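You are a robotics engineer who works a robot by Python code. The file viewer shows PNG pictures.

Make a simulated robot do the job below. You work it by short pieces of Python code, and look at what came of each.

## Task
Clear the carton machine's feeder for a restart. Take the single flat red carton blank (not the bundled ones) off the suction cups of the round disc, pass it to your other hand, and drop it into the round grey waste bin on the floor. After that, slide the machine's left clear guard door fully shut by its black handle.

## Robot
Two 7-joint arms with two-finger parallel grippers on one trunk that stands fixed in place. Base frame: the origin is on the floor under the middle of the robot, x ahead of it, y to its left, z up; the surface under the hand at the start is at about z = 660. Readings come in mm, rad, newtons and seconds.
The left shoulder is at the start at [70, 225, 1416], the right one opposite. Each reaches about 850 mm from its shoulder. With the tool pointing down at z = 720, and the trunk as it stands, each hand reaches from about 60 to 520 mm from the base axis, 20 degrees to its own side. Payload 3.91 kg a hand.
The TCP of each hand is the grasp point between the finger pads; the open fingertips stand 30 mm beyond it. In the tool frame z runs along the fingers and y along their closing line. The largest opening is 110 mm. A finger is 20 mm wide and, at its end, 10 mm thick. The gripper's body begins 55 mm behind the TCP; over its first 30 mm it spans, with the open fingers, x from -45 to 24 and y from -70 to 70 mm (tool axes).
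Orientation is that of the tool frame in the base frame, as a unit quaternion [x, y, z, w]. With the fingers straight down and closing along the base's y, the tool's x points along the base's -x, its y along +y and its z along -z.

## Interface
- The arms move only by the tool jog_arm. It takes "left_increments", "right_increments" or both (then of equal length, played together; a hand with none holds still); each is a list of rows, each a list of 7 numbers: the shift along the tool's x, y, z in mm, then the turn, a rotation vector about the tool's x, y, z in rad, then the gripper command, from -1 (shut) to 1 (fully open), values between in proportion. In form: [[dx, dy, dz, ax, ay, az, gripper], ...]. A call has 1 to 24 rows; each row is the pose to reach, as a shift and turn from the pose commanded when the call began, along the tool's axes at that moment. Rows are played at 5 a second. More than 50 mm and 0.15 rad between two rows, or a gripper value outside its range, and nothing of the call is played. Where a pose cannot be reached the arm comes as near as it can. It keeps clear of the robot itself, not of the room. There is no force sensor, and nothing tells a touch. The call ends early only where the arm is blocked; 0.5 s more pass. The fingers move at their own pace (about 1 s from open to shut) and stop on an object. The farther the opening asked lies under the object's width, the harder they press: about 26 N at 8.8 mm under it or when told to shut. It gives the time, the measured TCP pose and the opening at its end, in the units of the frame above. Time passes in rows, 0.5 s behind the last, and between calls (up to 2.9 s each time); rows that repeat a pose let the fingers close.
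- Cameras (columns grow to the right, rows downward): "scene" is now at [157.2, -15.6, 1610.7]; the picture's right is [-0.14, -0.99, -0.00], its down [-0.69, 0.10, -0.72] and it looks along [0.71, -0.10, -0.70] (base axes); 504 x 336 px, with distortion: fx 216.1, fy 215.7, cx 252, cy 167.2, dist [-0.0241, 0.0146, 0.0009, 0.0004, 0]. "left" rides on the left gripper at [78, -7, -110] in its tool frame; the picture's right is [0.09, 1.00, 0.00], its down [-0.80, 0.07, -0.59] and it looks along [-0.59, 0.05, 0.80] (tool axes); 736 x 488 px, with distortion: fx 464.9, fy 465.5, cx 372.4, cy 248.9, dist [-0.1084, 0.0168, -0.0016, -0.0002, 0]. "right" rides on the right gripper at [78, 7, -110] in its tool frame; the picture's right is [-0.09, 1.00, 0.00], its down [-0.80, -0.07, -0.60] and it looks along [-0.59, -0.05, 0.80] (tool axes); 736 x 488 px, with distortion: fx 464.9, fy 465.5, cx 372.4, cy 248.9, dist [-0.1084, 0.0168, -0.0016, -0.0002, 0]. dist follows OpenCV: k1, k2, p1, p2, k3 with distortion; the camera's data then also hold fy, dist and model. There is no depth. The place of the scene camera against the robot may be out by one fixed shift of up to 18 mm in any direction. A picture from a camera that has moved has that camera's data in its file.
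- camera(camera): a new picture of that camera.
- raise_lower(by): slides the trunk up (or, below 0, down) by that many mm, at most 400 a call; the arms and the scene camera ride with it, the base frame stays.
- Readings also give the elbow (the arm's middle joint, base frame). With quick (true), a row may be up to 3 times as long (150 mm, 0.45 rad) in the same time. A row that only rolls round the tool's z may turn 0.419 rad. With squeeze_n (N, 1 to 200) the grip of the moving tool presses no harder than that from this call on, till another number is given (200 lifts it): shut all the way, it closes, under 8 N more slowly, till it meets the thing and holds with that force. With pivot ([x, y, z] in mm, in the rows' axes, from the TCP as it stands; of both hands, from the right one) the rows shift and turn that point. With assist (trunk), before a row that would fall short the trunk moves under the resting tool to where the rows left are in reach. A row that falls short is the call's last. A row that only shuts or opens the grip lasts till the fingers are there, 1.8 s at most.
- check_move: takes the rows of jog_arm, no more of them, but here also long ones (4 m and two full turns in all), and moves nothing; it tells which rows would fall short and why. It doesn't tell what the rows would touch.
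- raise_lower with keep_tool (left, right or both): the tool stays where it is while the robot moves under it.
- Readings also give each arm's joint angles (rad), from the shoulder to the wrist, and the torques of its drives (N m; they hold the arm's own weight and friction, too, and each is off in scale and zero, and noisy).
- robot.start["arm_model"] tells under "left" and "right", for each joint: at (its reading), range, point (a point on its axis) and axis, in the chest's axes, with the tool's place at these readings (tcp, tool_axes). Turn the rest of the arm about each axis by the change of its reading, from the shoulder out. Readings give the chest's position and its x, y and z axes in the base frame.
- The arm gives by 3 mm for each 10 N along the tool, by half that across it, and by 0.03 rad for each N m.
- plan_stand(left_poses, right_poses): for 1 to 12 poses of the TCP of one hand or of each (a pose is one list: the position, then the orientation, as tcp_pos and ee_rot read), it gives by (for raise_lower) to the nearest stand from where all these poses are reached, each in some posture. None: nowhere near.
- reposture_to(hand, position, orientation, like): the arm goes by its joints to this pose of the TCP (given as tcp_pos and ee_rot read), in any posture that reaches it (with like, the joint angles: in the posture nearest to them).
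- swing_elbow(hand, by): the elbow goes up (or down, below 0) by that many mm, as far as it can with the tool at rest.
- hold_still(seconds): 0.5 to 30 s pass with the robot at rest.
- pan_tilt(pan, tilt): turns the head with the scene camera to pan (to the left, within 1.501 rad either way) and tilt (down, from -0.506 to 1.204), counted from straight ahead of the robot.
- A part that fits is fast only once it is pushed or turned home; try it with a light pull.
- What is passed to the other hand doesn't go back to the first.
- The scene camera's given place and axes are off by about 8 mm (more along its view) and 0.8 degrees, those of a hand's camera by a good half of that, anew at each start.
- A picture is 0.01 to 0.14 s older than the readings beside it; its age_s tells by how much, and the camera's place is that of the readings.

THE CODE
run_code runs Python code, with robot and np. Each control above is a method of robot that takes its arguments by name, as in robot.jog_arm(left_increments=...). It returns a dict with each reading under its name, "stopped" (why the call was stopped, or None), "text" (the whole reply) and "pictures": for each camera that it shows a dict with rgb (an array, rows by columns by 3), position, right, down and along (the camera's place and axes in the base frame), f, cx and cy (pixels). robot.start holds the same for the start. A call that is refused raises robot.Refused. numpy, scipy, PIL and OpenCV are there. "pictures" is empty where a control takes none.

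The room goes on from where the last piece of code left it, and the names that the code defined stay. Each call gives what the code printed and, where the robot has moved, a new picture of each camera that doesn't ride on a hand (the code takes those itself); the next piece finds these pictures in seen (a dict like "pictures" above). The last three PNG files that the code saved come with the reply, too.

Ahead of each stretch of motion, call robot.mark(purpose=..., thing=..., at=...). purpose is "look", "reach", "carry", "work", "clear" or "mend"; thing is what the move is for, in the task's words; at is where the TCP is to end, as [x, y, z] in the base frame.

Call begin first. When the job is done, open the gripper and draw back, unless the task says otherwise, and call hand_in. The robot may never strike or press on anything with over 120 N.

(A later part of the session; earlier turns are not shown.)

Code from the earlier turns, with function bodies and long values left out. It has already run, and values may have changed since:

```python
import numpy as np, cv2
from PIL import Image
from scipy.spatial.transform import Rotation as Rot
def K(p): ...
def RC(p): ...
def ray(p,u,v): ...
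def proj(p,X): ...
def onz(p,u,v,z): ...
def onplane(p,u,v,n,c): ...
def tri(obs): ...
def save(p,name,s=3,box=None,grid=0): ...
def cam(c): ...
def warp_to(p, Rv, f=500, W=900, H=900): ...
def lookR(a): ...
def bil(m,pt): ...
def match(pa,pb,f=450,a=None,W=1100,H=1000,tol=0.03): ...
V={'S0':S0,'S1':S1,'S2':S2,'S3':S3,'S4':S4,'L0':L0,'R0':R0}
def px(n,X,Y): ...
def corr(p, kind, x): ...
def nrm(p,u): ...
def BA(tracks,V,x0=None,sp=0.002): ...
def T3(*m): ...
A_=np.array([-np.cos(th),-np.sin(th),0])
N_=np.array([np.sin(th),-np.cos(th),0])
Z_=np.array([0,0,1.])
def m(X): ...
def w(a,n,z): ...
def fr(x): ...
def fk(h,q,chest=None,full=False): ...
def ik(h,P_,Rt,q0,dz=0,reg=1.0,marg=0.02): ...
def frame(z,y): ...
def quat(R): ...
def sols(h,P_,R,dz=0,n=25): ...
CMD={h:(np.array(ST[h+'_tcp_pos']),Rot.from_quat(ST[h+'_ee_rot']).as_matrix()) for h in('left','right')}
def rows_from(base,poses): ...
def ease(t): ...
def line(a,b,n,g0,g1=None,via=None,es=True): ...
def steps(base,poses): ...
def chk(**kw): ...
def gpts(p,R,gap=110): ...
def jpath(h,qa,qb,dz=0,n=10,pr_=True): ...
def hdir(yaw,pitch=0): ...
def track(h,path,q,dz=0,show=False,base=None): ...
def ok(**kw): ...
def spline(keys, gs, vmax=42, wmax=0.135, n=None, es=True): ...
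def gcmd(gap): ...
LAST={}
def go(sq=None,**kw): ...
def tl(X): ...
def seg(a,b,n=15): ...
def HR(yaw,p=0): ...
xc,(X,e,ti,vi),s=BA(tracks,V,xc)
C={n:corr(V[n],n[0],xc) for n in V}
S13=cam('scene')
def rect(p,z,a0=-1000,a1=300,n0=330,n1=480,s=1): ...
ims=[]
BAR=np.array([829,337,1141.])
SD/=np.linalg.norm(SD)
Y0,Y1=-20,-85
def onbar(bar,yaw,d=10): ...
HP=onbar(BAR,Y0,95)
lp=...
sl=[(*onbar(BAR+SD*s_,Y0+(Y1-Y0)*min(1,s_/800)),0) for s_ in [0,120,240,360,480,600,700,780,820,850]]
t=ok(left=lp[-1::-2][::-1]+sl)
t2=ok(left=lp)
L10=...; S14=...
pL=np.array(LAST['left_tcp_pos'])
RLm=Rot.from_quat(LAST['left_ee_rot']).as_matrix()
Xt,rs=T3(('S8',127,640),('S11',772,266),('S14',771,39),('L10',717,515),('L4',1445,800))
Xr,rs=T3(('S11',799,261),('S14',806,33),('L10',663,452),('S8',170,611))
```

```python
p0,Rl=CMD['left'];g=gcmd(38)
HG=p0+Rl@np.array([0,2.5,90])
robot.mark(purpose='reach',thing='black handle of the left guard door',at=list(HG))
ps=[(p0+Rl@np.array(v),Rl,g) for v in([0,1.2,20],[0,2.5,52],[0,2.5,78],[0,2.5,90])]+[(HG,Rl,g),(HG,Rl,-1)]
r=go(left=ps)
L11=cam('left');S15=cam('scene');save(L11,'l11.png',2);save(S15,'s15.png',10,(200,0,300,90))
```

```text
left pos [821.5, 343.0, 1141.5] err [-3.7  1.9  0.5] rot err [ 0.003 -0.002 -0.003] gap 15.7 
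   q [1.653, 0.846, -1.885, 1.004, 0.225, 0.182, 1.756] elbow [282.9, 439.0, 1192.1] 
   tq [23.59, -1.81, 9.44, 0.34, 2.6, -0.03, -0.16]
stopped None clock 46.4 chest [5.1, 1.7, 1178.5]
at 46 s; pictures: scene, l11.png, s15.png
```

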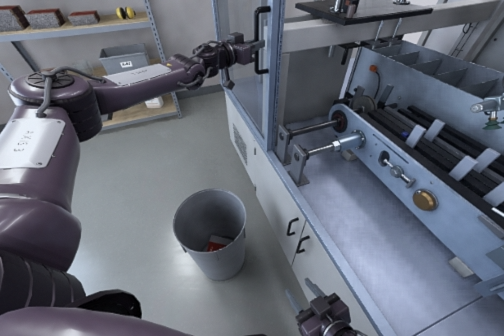

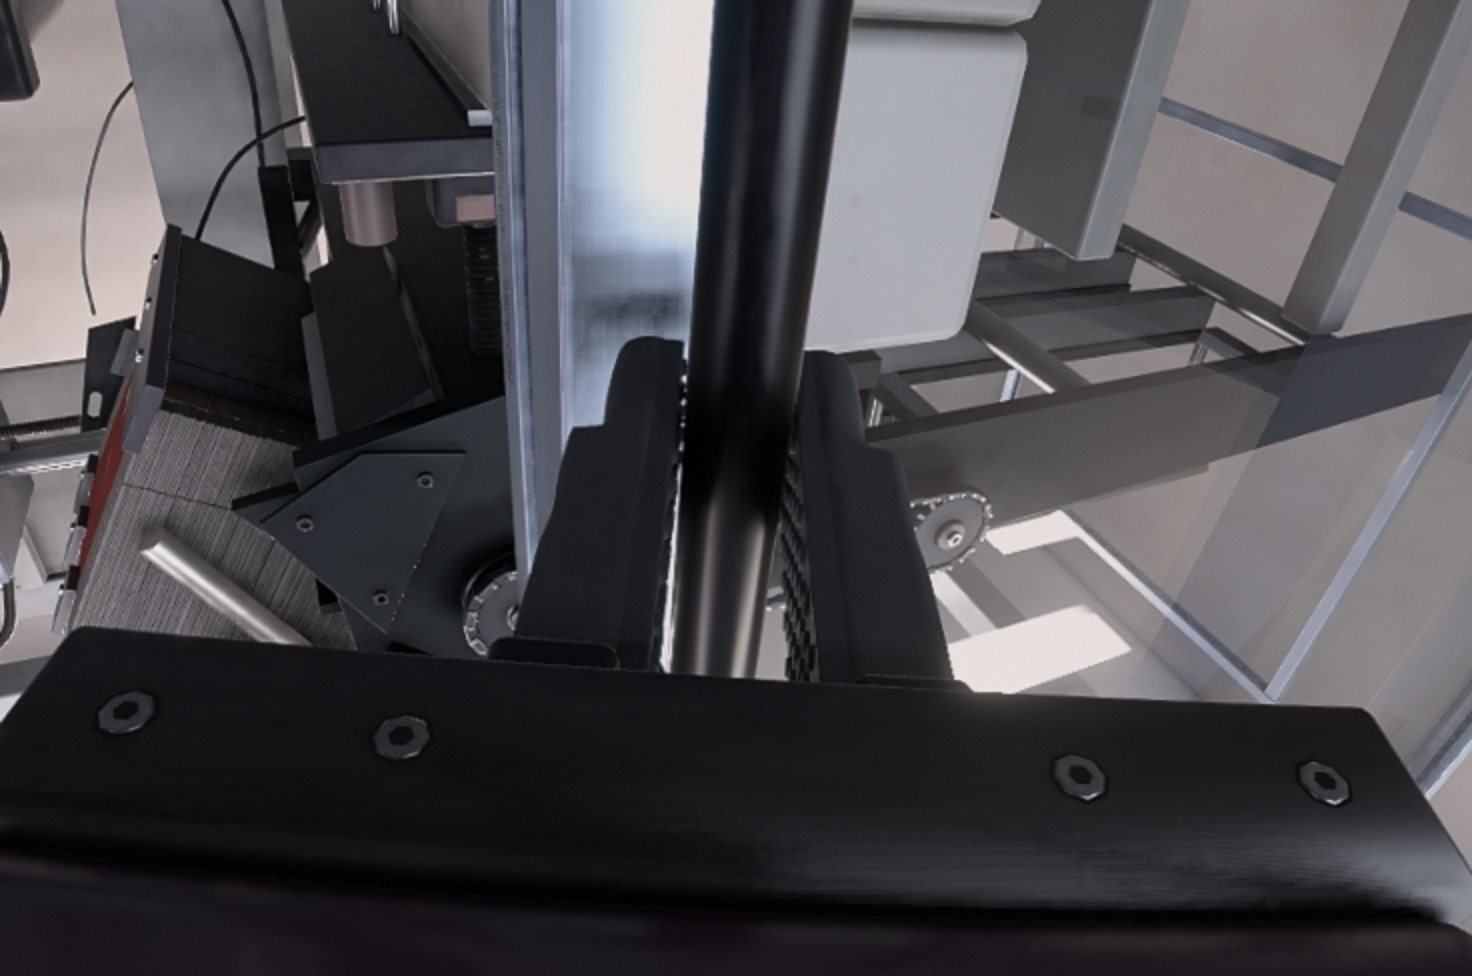

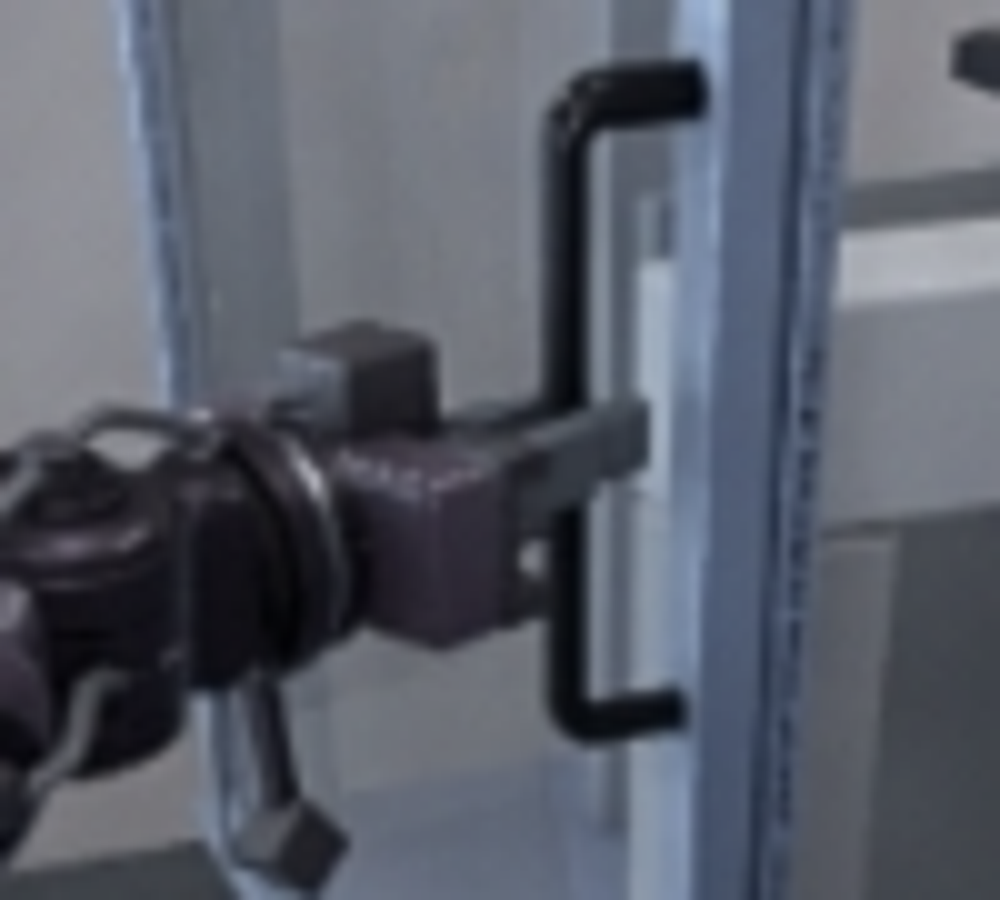

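```python
p0,Rl=CMD['left'];DB=9.5
BAR0=p0+Rl[:,2]*DB; BARM0=np.array(LAST['left_tcp_pos'])+Rl[:,2]*DB
def door(s_,g=-1):
    yaw=Y0+(Y1-Y0)*min(1,s_/760);return (*onbar(BAR0+SD*s_,yaw,DB),g)
wt=np.ones(24);wt[:3]=[.25,.5,.8];wt[-3:]=[.8,.55,.3]
ss=np.cumsum(wt)/wt.sum()*760
lp=[door(s_) for s_ in ss];print(steps(CMD['left'],lp))
t=ok(left=lp);t2=ok(left=lp[1::2]+[door(s_) for s_ in(790,820,840,860)]);print(t,t2)
def barnow():
    R_=Rot.from_quat(LAST['left_ee_rot']).as_matrix();b=np.array(LAST['left_tcp_pos'])+R_[:,2]*DB;return np.round(m(b-BARM0),1)
if t.startswith('every') and t2.startswith('every'):
    robot.mark(purpose='work',thing='left guard door, slid shut by its black handle',at=list(door(830)[0]))
    r=go(left=lp);print('travel a,n,z',barnow())
    robot.pan_tilt(pan=-0.85,tilt=-0.5)
    L12=cam('left');S16=cam('scene');save(L12,'l12.png',2);save(S16,'s16.png',3)
```

```text
(np.float64(35.42549202926051), 0.05351245348095835)
every row is in reach every row is in reach
left pos [290.3, -189.5, 1142.3] err [-4.9 -0.   1.3] rot err [-0.013  0.    -0.002] gap 15.7 
   q [1.681, 0.475, -1.827, 2.334, 0.244, -0.367, 1.496] elbow [344.7, 345.9, 1203.7] 
   tq [16.33, -1.07, 14.35, 3.25, 5.84, 1.09, -0.35]
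stopped None clock 51.6 chest [5.1, 0.2, 1179.5]
travel a,n,z [762.2   3.7   0.8]
at 53 s; pictures: scene, l12.png, s16.png
```

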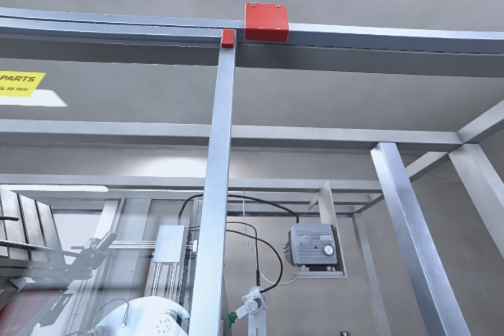

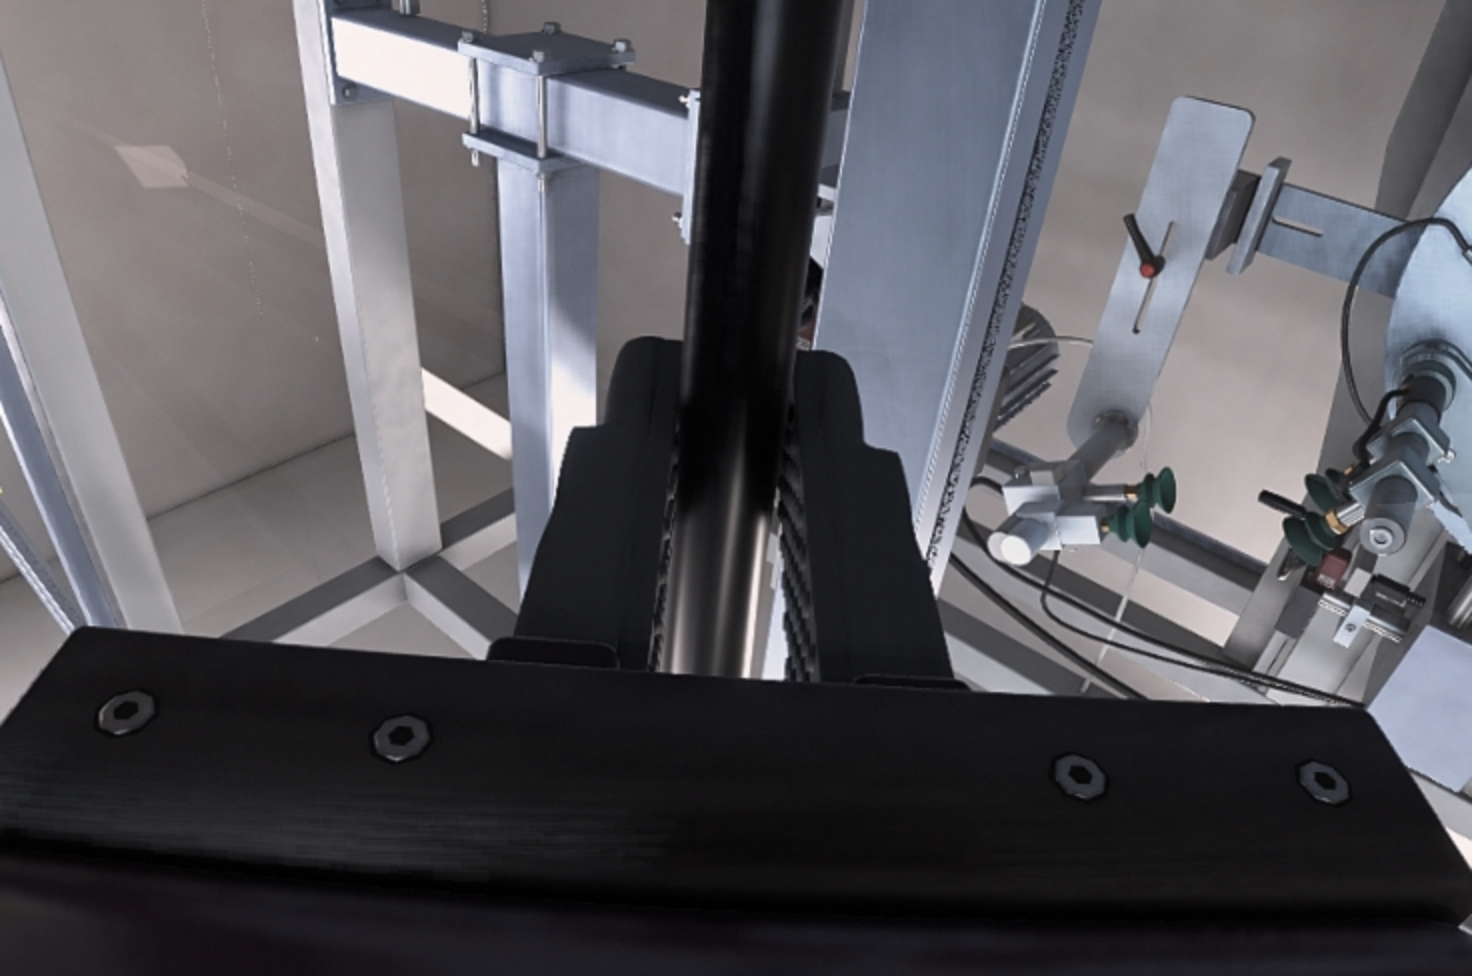

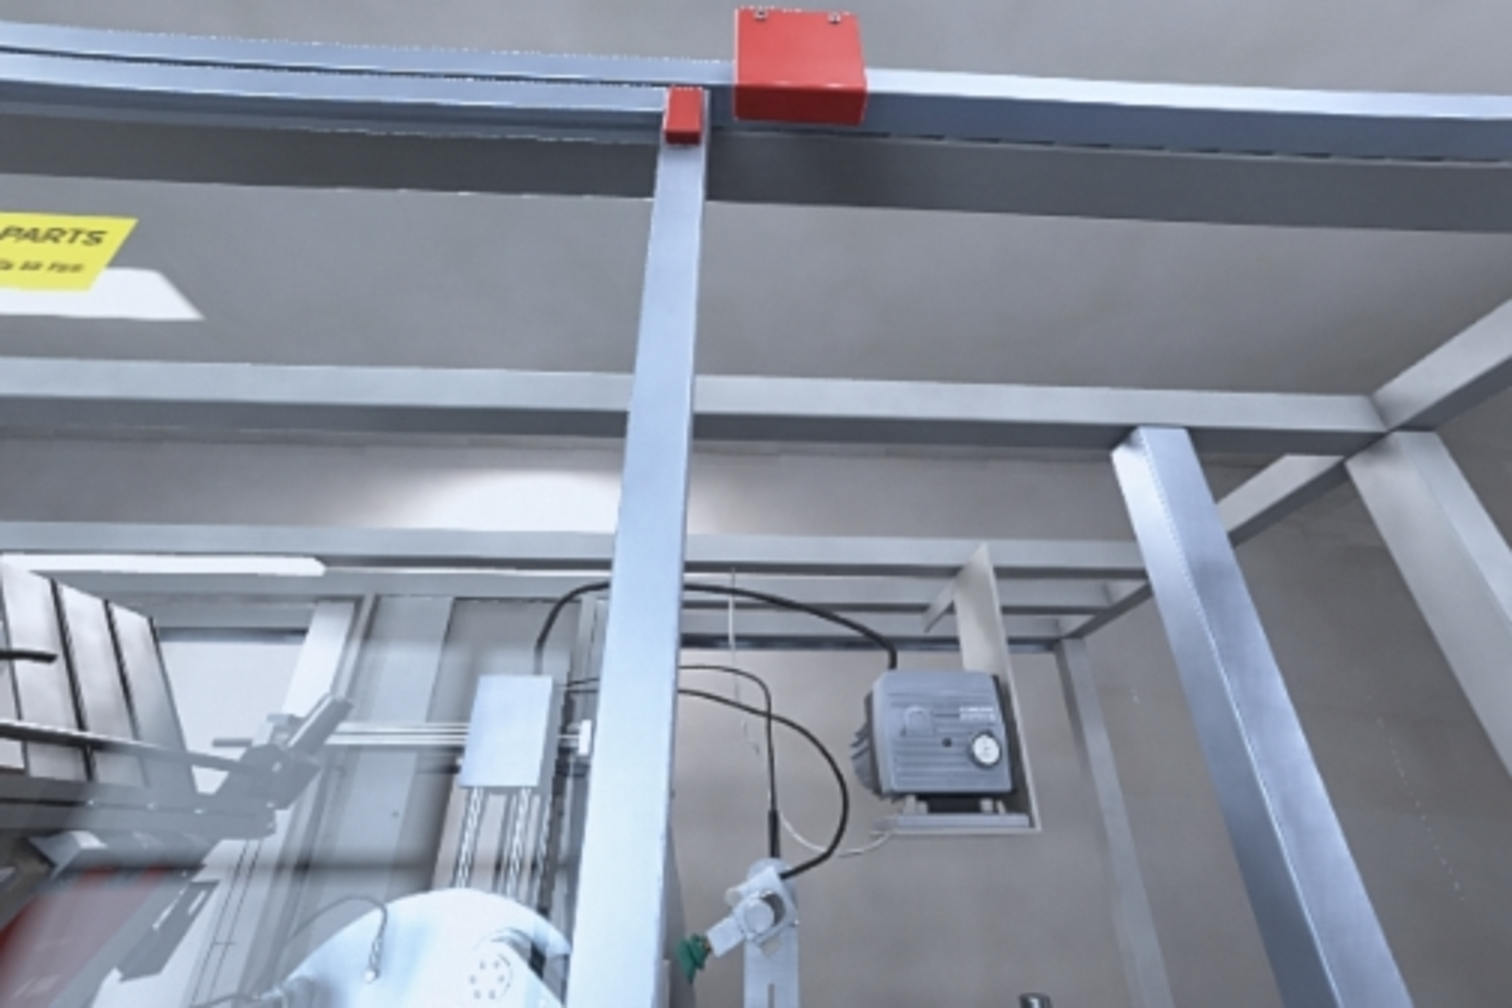

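```python
C['S16']=corr(S16,'S',xc)
for nm,a_,b_ in[('blkL',(802,372),(735,84)),('blkR',(992,365),(868,90)),('scrL',(828,239),(760,15)),('scrR',(932,234),(835,19))]:
    X,rs=T3(('S10',*a_),('S16',*b_));print(nm,m(X),rs)
for x,y in[(708,92),(701,250),(686,560),(668,850)]: print('edge',m(onplane(C['S16'],*px('S16',x,y)[1],N_,388)))
for x,y in[(666,133),(700,135)]: print('tab',m(onplane(C['S16'],*px('S16',x,y)[1],N_,374)))
save(S16,'a.png',12,(210,0,300,60),10)
```

```text
blkL [ -28.5    349.262 1916.74 ] [0.0, 0.0]
blkR [  54.041  349.894 1917.27 ] [0.3, 0.3]
scrL [ -12.888  347.33  1997.396] [0.0, 0.0]
scrR [  38.205  348.217 1998.542] [0.1, 0.1]
edge [ -48.202  388.    1976.62 ]
edge [ -46.471  388.    1812.502]
edge [ -45.12   388.    1614.155]
edge [ -46.019  388.    1500.759]
tab [ -72.01   374.    1903.566]
tab [ -50.329  374.    1902.745]
at 53 s; pictures: a.png
```

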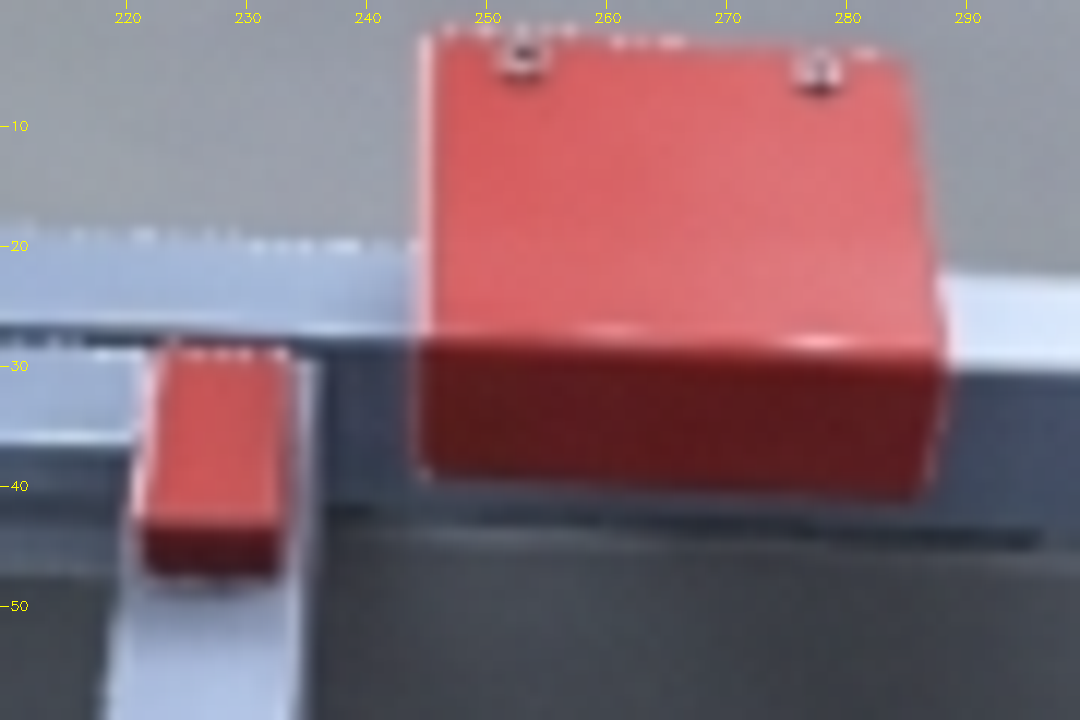

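```python
lp=[door(s_) for s_ in(770,785,799,809,816,821,825)]
r=go(left=lp);print('travel a,n,z',barnow())
S17=cam('scene');C['S17']=corr(S17,'S',xc);L13=cam('left');save(S17,'a.png',12,(210,0,300,60),10);save(L13,'l13.png',2)
def edge_a(p):
    g=cv2.cvtColor(p['rgb'],cv2.COLOR_RGB2GRAY).astype(np.float32);out=[]
    for z in(1700,1740,1780,1820,1860):
        aa=np.arange(-90,70,0.25);uv=proj(p,[w(a,388,z) for a in aa]).astype(np.float32)
        pr1=cv2.remap(g,uv[None,:,0],uv[None,:,1],cv2.INTER_CUBIC)[0];d=np.gradient(cv2.GaussianBlur(pr1[None],(0,0),3)[0]);out.append((aa[np.argmax(d)],aa[np.argmin(d)]))
    return np.round(np.median(out,axis=0),1)
print('stile edges before',edge_a(C['S16']),'now',edge_a(C['S17']))
```

```text
left pos [248.8, -231.1, 1142.5] err [-0.4  4.3  1.5] rot err [-0.009 -0.002 -0.004] gap 15.7 
   q [1.658, 0.257, -1.803, 2.295, 0.258, -0.546, 1.484] elbow [364.6, 281.4, 1199.5] 
   tq [13.96, -5.16, 14.42, 4.33, 4.62, 1.81, -0.34]
stopped None clock 55.0 chest [6.2, 1.3, 1181.3]
travel a,n,z [821.   4.   1.]
stile edges before [-77.2 -47.8] now [-19.5  10. ]
at 55 s; pictures: scene, a.png, l13.png
```

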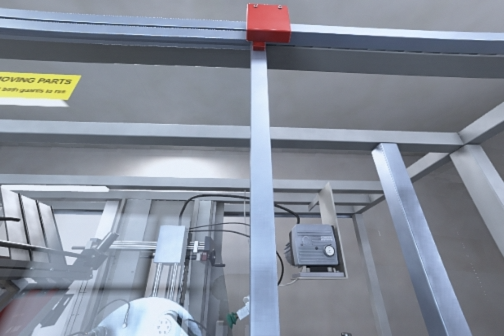

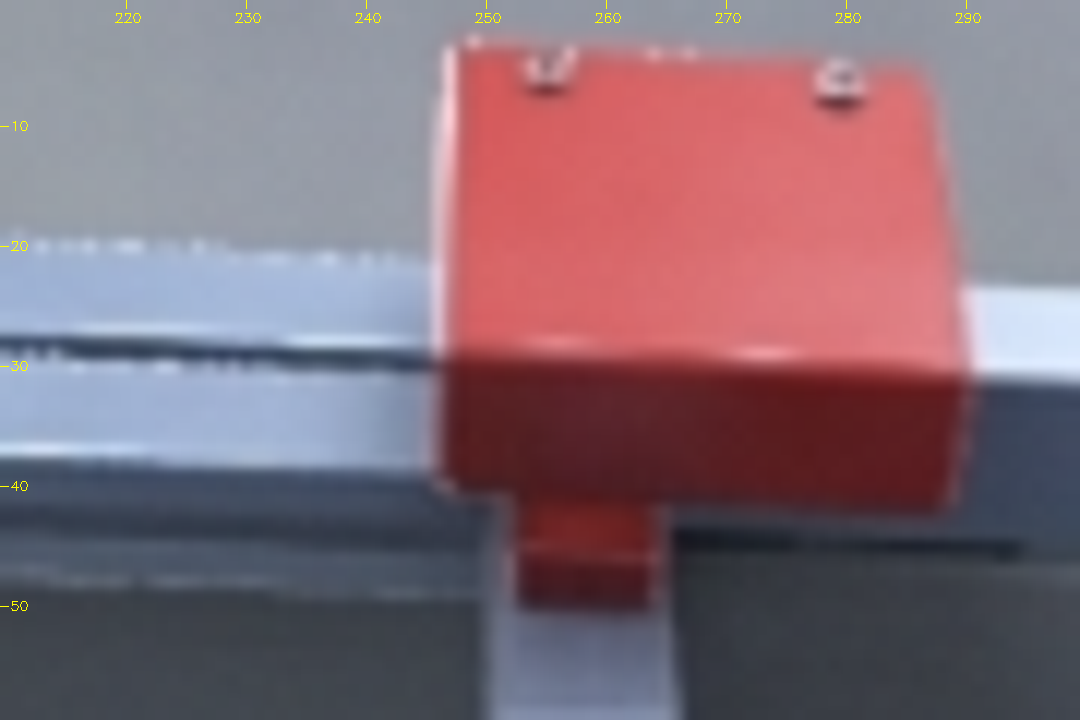

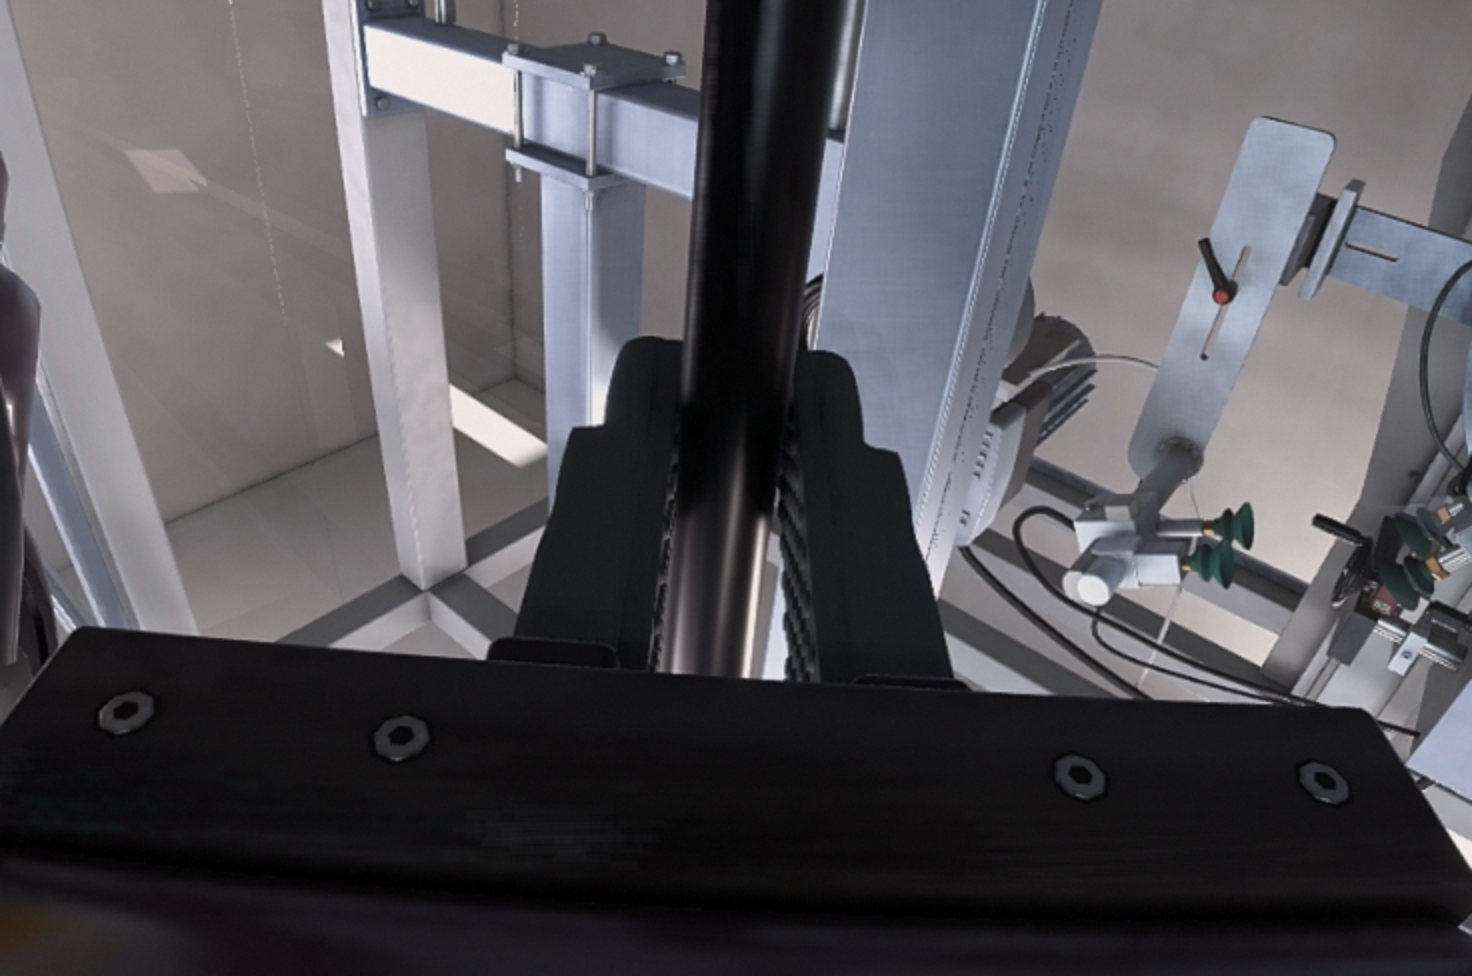

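```python
r=go(left=[door(828),door(830)]);print('travel a,n,z',barnow())
S18=cam('scene');C['S18']=corr(S18,'S',xc);save(S18,'a.png',12,(210,0,300,60),10)
def blk_a(p):
    g=(p['rgb'][...,0].astype(np.float32)-p['rgb'][...,2]);out=[]
    for z in(1935,1950,1965):
        aa=np.arange(-60,90,0.25);uv=proj(p,[w(a,349,z) for a in aa]).astype(np.float32)
        pr1=cv2.remap(g,uv[None,:,0],uv[None,:,1],cv2.INTER_CUBIC)[0];d=np.gradient(cv2.GaussianBlur(pr1[None],(0,0),3)[0]);out.append((aa[np.argmax(d)]+aa[np.argmin(d)])/2)
    return round(float(np.mean(out)),1)
for n in('S16','S17','S18'):print(n,'stile',edge_a(C[n]),'block middle',blk_a(C[n]))
```

```text
left pos [248.7, -231.1, 1142.5] err [3.1 7.8 1.5] rot err [-0.015 -0.002 -0.002] gap 15.7 
   q [1.656, 0.25, -1.799, 2.295, 0.258, -0.557, 1.48] elbow [364.4, 280.5, 1197.3] 
   tq [14.81, -8.56, 16.55, 7.34, 5.1, 3.14, -0.23]
stopped None clock 55.6 chest [7.3, 1.5, 1180.1]
travel a,n,z [821.   4.   1.]
S16 stile [-77.2 -47.8] block middle 12.5
S17 stile [-19.5  10. ] block middle 12.2
S18 stile [-18.8  10. ] block middle 12.5
at 56 s; pictures: scene, a.png
```

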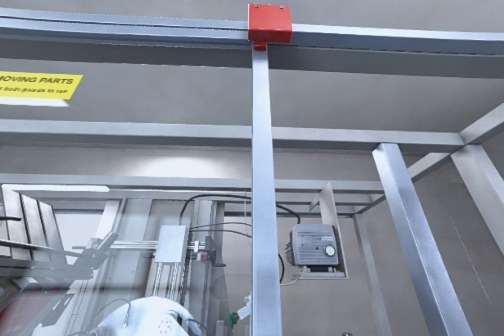

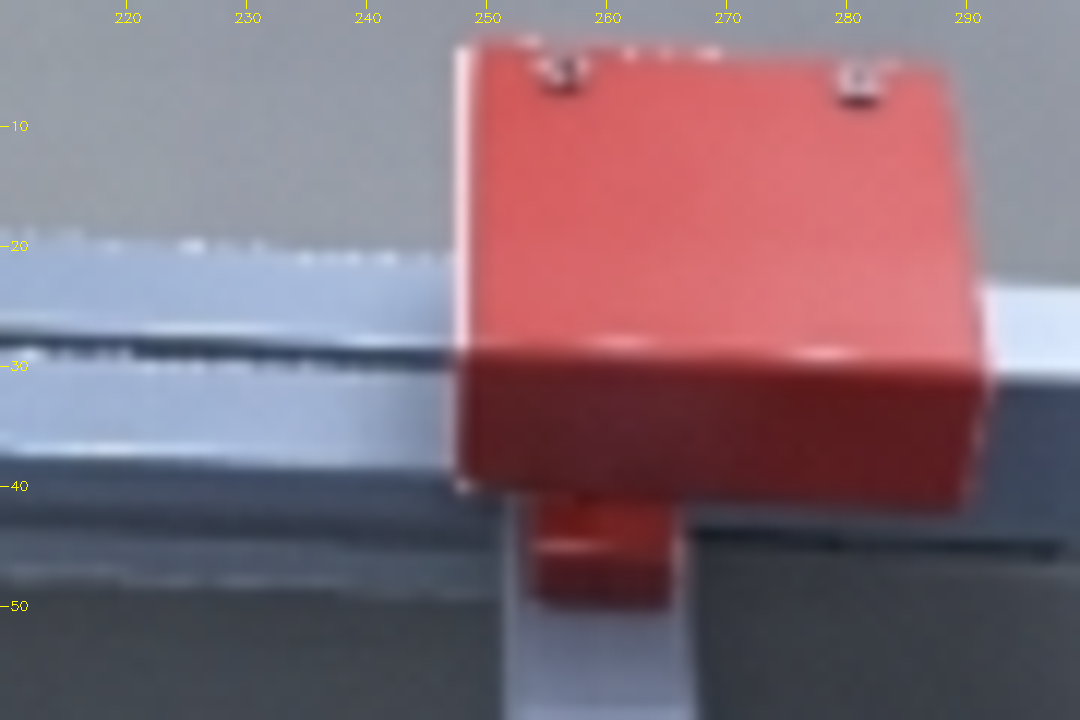

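```python
pE,RE,_=door(821);g=gcmd(38)
k1=(pE-RE[:,2]*30,RE);k2=(pE-RE[:,2]*62+np.array([4,0,0]),RE);k3=(np.array([295,-60,1141.]),HR(-70))
back=spline([(pE,RE),k1,k2,k3],[g,g,g,1.0],vmax=36)
lp=[(pE,RE,-1),(pE,RE,g)]+back
print([(np.round(p).tolist(),round((g_+1)*55),round(max(m(x)[1] for x in gpts(p,R,(g_+1)*55)))) for p,R,g_ in lp])
t=ok(left=lp);print(t)
if t.startswith('every'):
    robot.mark(purpose='clear',thing='black handle of the left guard door',at=list(k3[0]))
    r=go(left=lp)
    S19=cam('scene');C['S19']=corr(S19,'S',xc);print('stile',edge_a(C['S19']),'block middle',blk_a(C['S19']))
    L14=cam('left');save(L14,'l14.png',2)
```

```text
[([252.0, -233.0, 1141.0], 0, 372), ([252.0, -233.0, 1141.0], 38, 384), ([250.0, -216.0, 1141.0], 38, 371), ([249.0, -186.0, 1141.0], 38, 349), ([253.0, -157.0, 1141.0], 47, 334), ([262.0, -128.0, 1141.0], 65, 324), ([273.0, -101.0, 1141.0], 83, 316), ([287.0, -74.0, 1141.0], 100, 309), ([295.0, -60.0, 1141.0], 110, 305)]
left hand would fall short: row 6, 7, 8, 9 (row 6: joint 4 at its end (1 is at the shoulder); short by 25.0 mm and 0.052 rad; the last pose is in reac
at 56 s; pictures: scene
```

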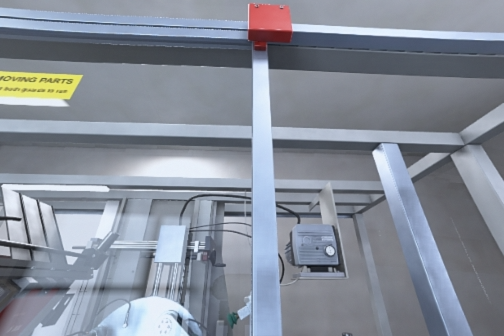

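```python
g=gcmd(32)
for end,yaw in [([345,-55,1120.],-88),([360,-50,1100.],-88),([370,-50,1141.],-90)]:
    k1=(pE-RE[:,2]*24,RE);k2=(pE-RE[:,2]*50+np.array([5,0,0]),RE);k3=(np.array(end),HR(yaw))
    back=spline([(pE,RE),k1,k2,k3],[g,g,g,1.0],vmax=36)
    lp=[(pE,RE,-1),(pE,RE,g)]+back
    print([(np.round(p).tolist(),round((g_+1)*55),round(max(m(x)[1] for x in gpts(p,R,(g_+1)*55)))) for p,R,g_ in lp])
    t=ok(left=lp);print(t)
    if t.startswith('every'): break
if t.startswith('every'):
    robot.mark(purpose='clear',thing='black handle of the left guard door',at=list(k3[0]))
    r=go(left=lp)
    S19=cam('scene');C['S19']=corr(S19,'S',xc);print('stile',edge_a(C['S19']),'block middle',blk_a(C['S19']))
    L14=cam('left');save(L14,'l14.png',2)
```

```text
[([252.0, -233.0, 1141.0], 0, 372), ([252.0, -233.0, 1141.0], 32, 382), ([250.0, -214.0, 1141.0], 32, 367), ([253.0, -179.0, 1141.0], 34, 346), ([266.0, -147.0, 1139.0], 51, 337), ([285.0, -118.0, 1135.0], 68, 336), ([307.0, -92.0, 1129.0], 85, 339), ([331.0, -68.0, 1123.0], 101, 344), ([345.0, -55.0, 1120.0], 110, 348)]
every row is in reach
left pos [341.9, -53.6, 1122.4] err [-3.1  1.4  2.4] rot err [-0.003 -0.004  0.002] gap 109.9 
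   q [1.698, 1.042, -1.974, 2.4, 0.216, 0.208, 1.395] elbow [235.3, 474.4, 1195.2] 
   tq [11.69, -0.55, 7.07, 2.32, 2.11, 0.14, -0.25]
stopped None clock 58.8 chest [2.9, -1.2, 1182.1]
stile [-19.2   9.8] block middle 12.5
at 59 s; pictures: scene, l14.png
```

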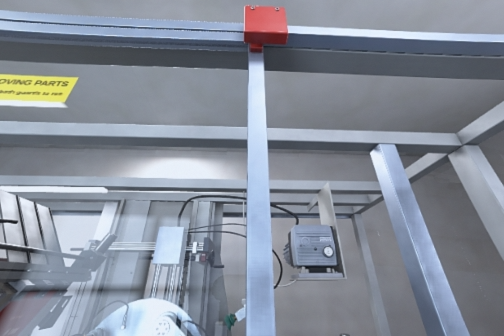

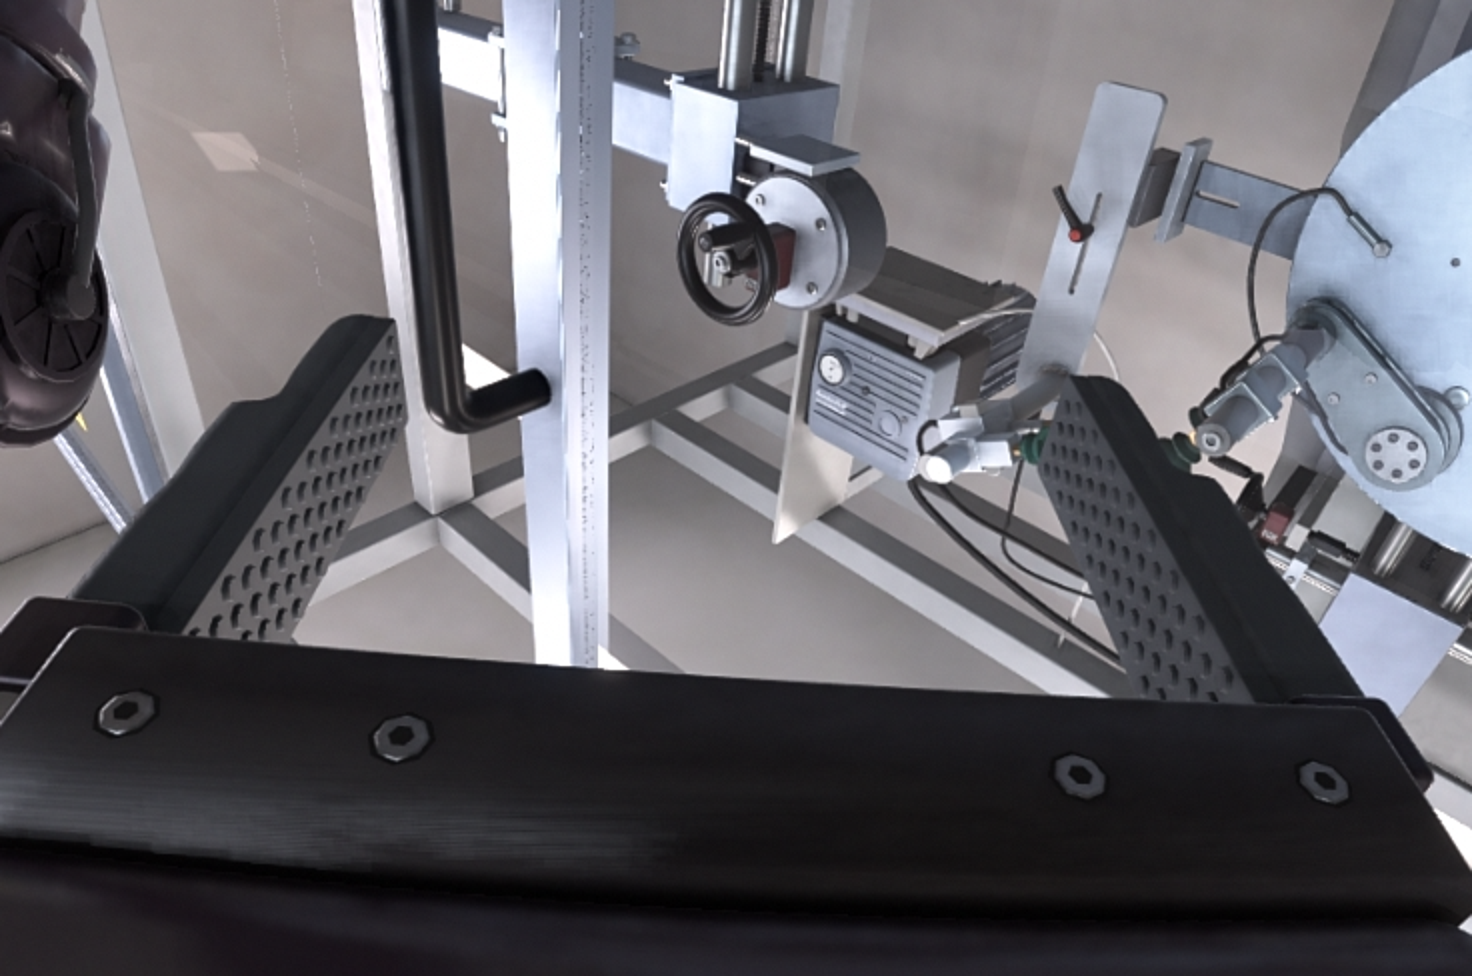

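```python
R9=cam('right');save(R9,'r9.png',2)
S20=corr(cam('scene'),'S',xc);print('stile',edge_a(S20),'block middle',blk_a(S20))
print(LAST['right_tcp_pos'],LAST['right_finger_gap'],LAST['left_tcp_pos'],LAST['left_finger_gap'])
```

```text
stile [-19.2   9.8] block middle 12.5
[320.3, -8.5, 736.1] 49.7 [341.9, -53.6, 1122.4] 109.9
at 59 s; pictures: r9.png
```

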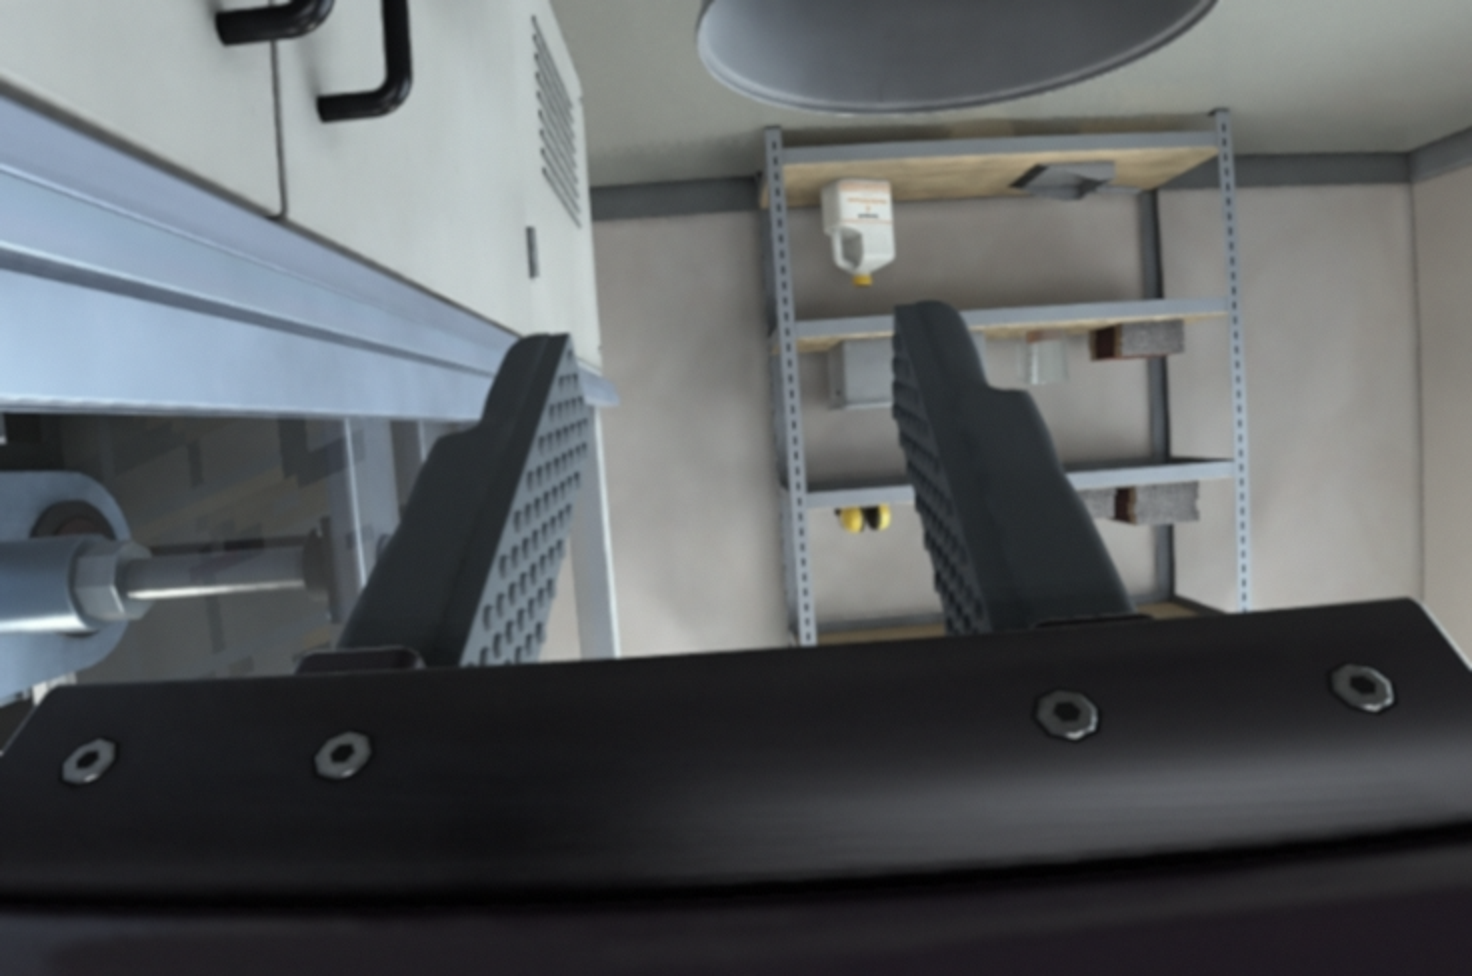

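Request:
hand_in()

```text
Handed in.
```

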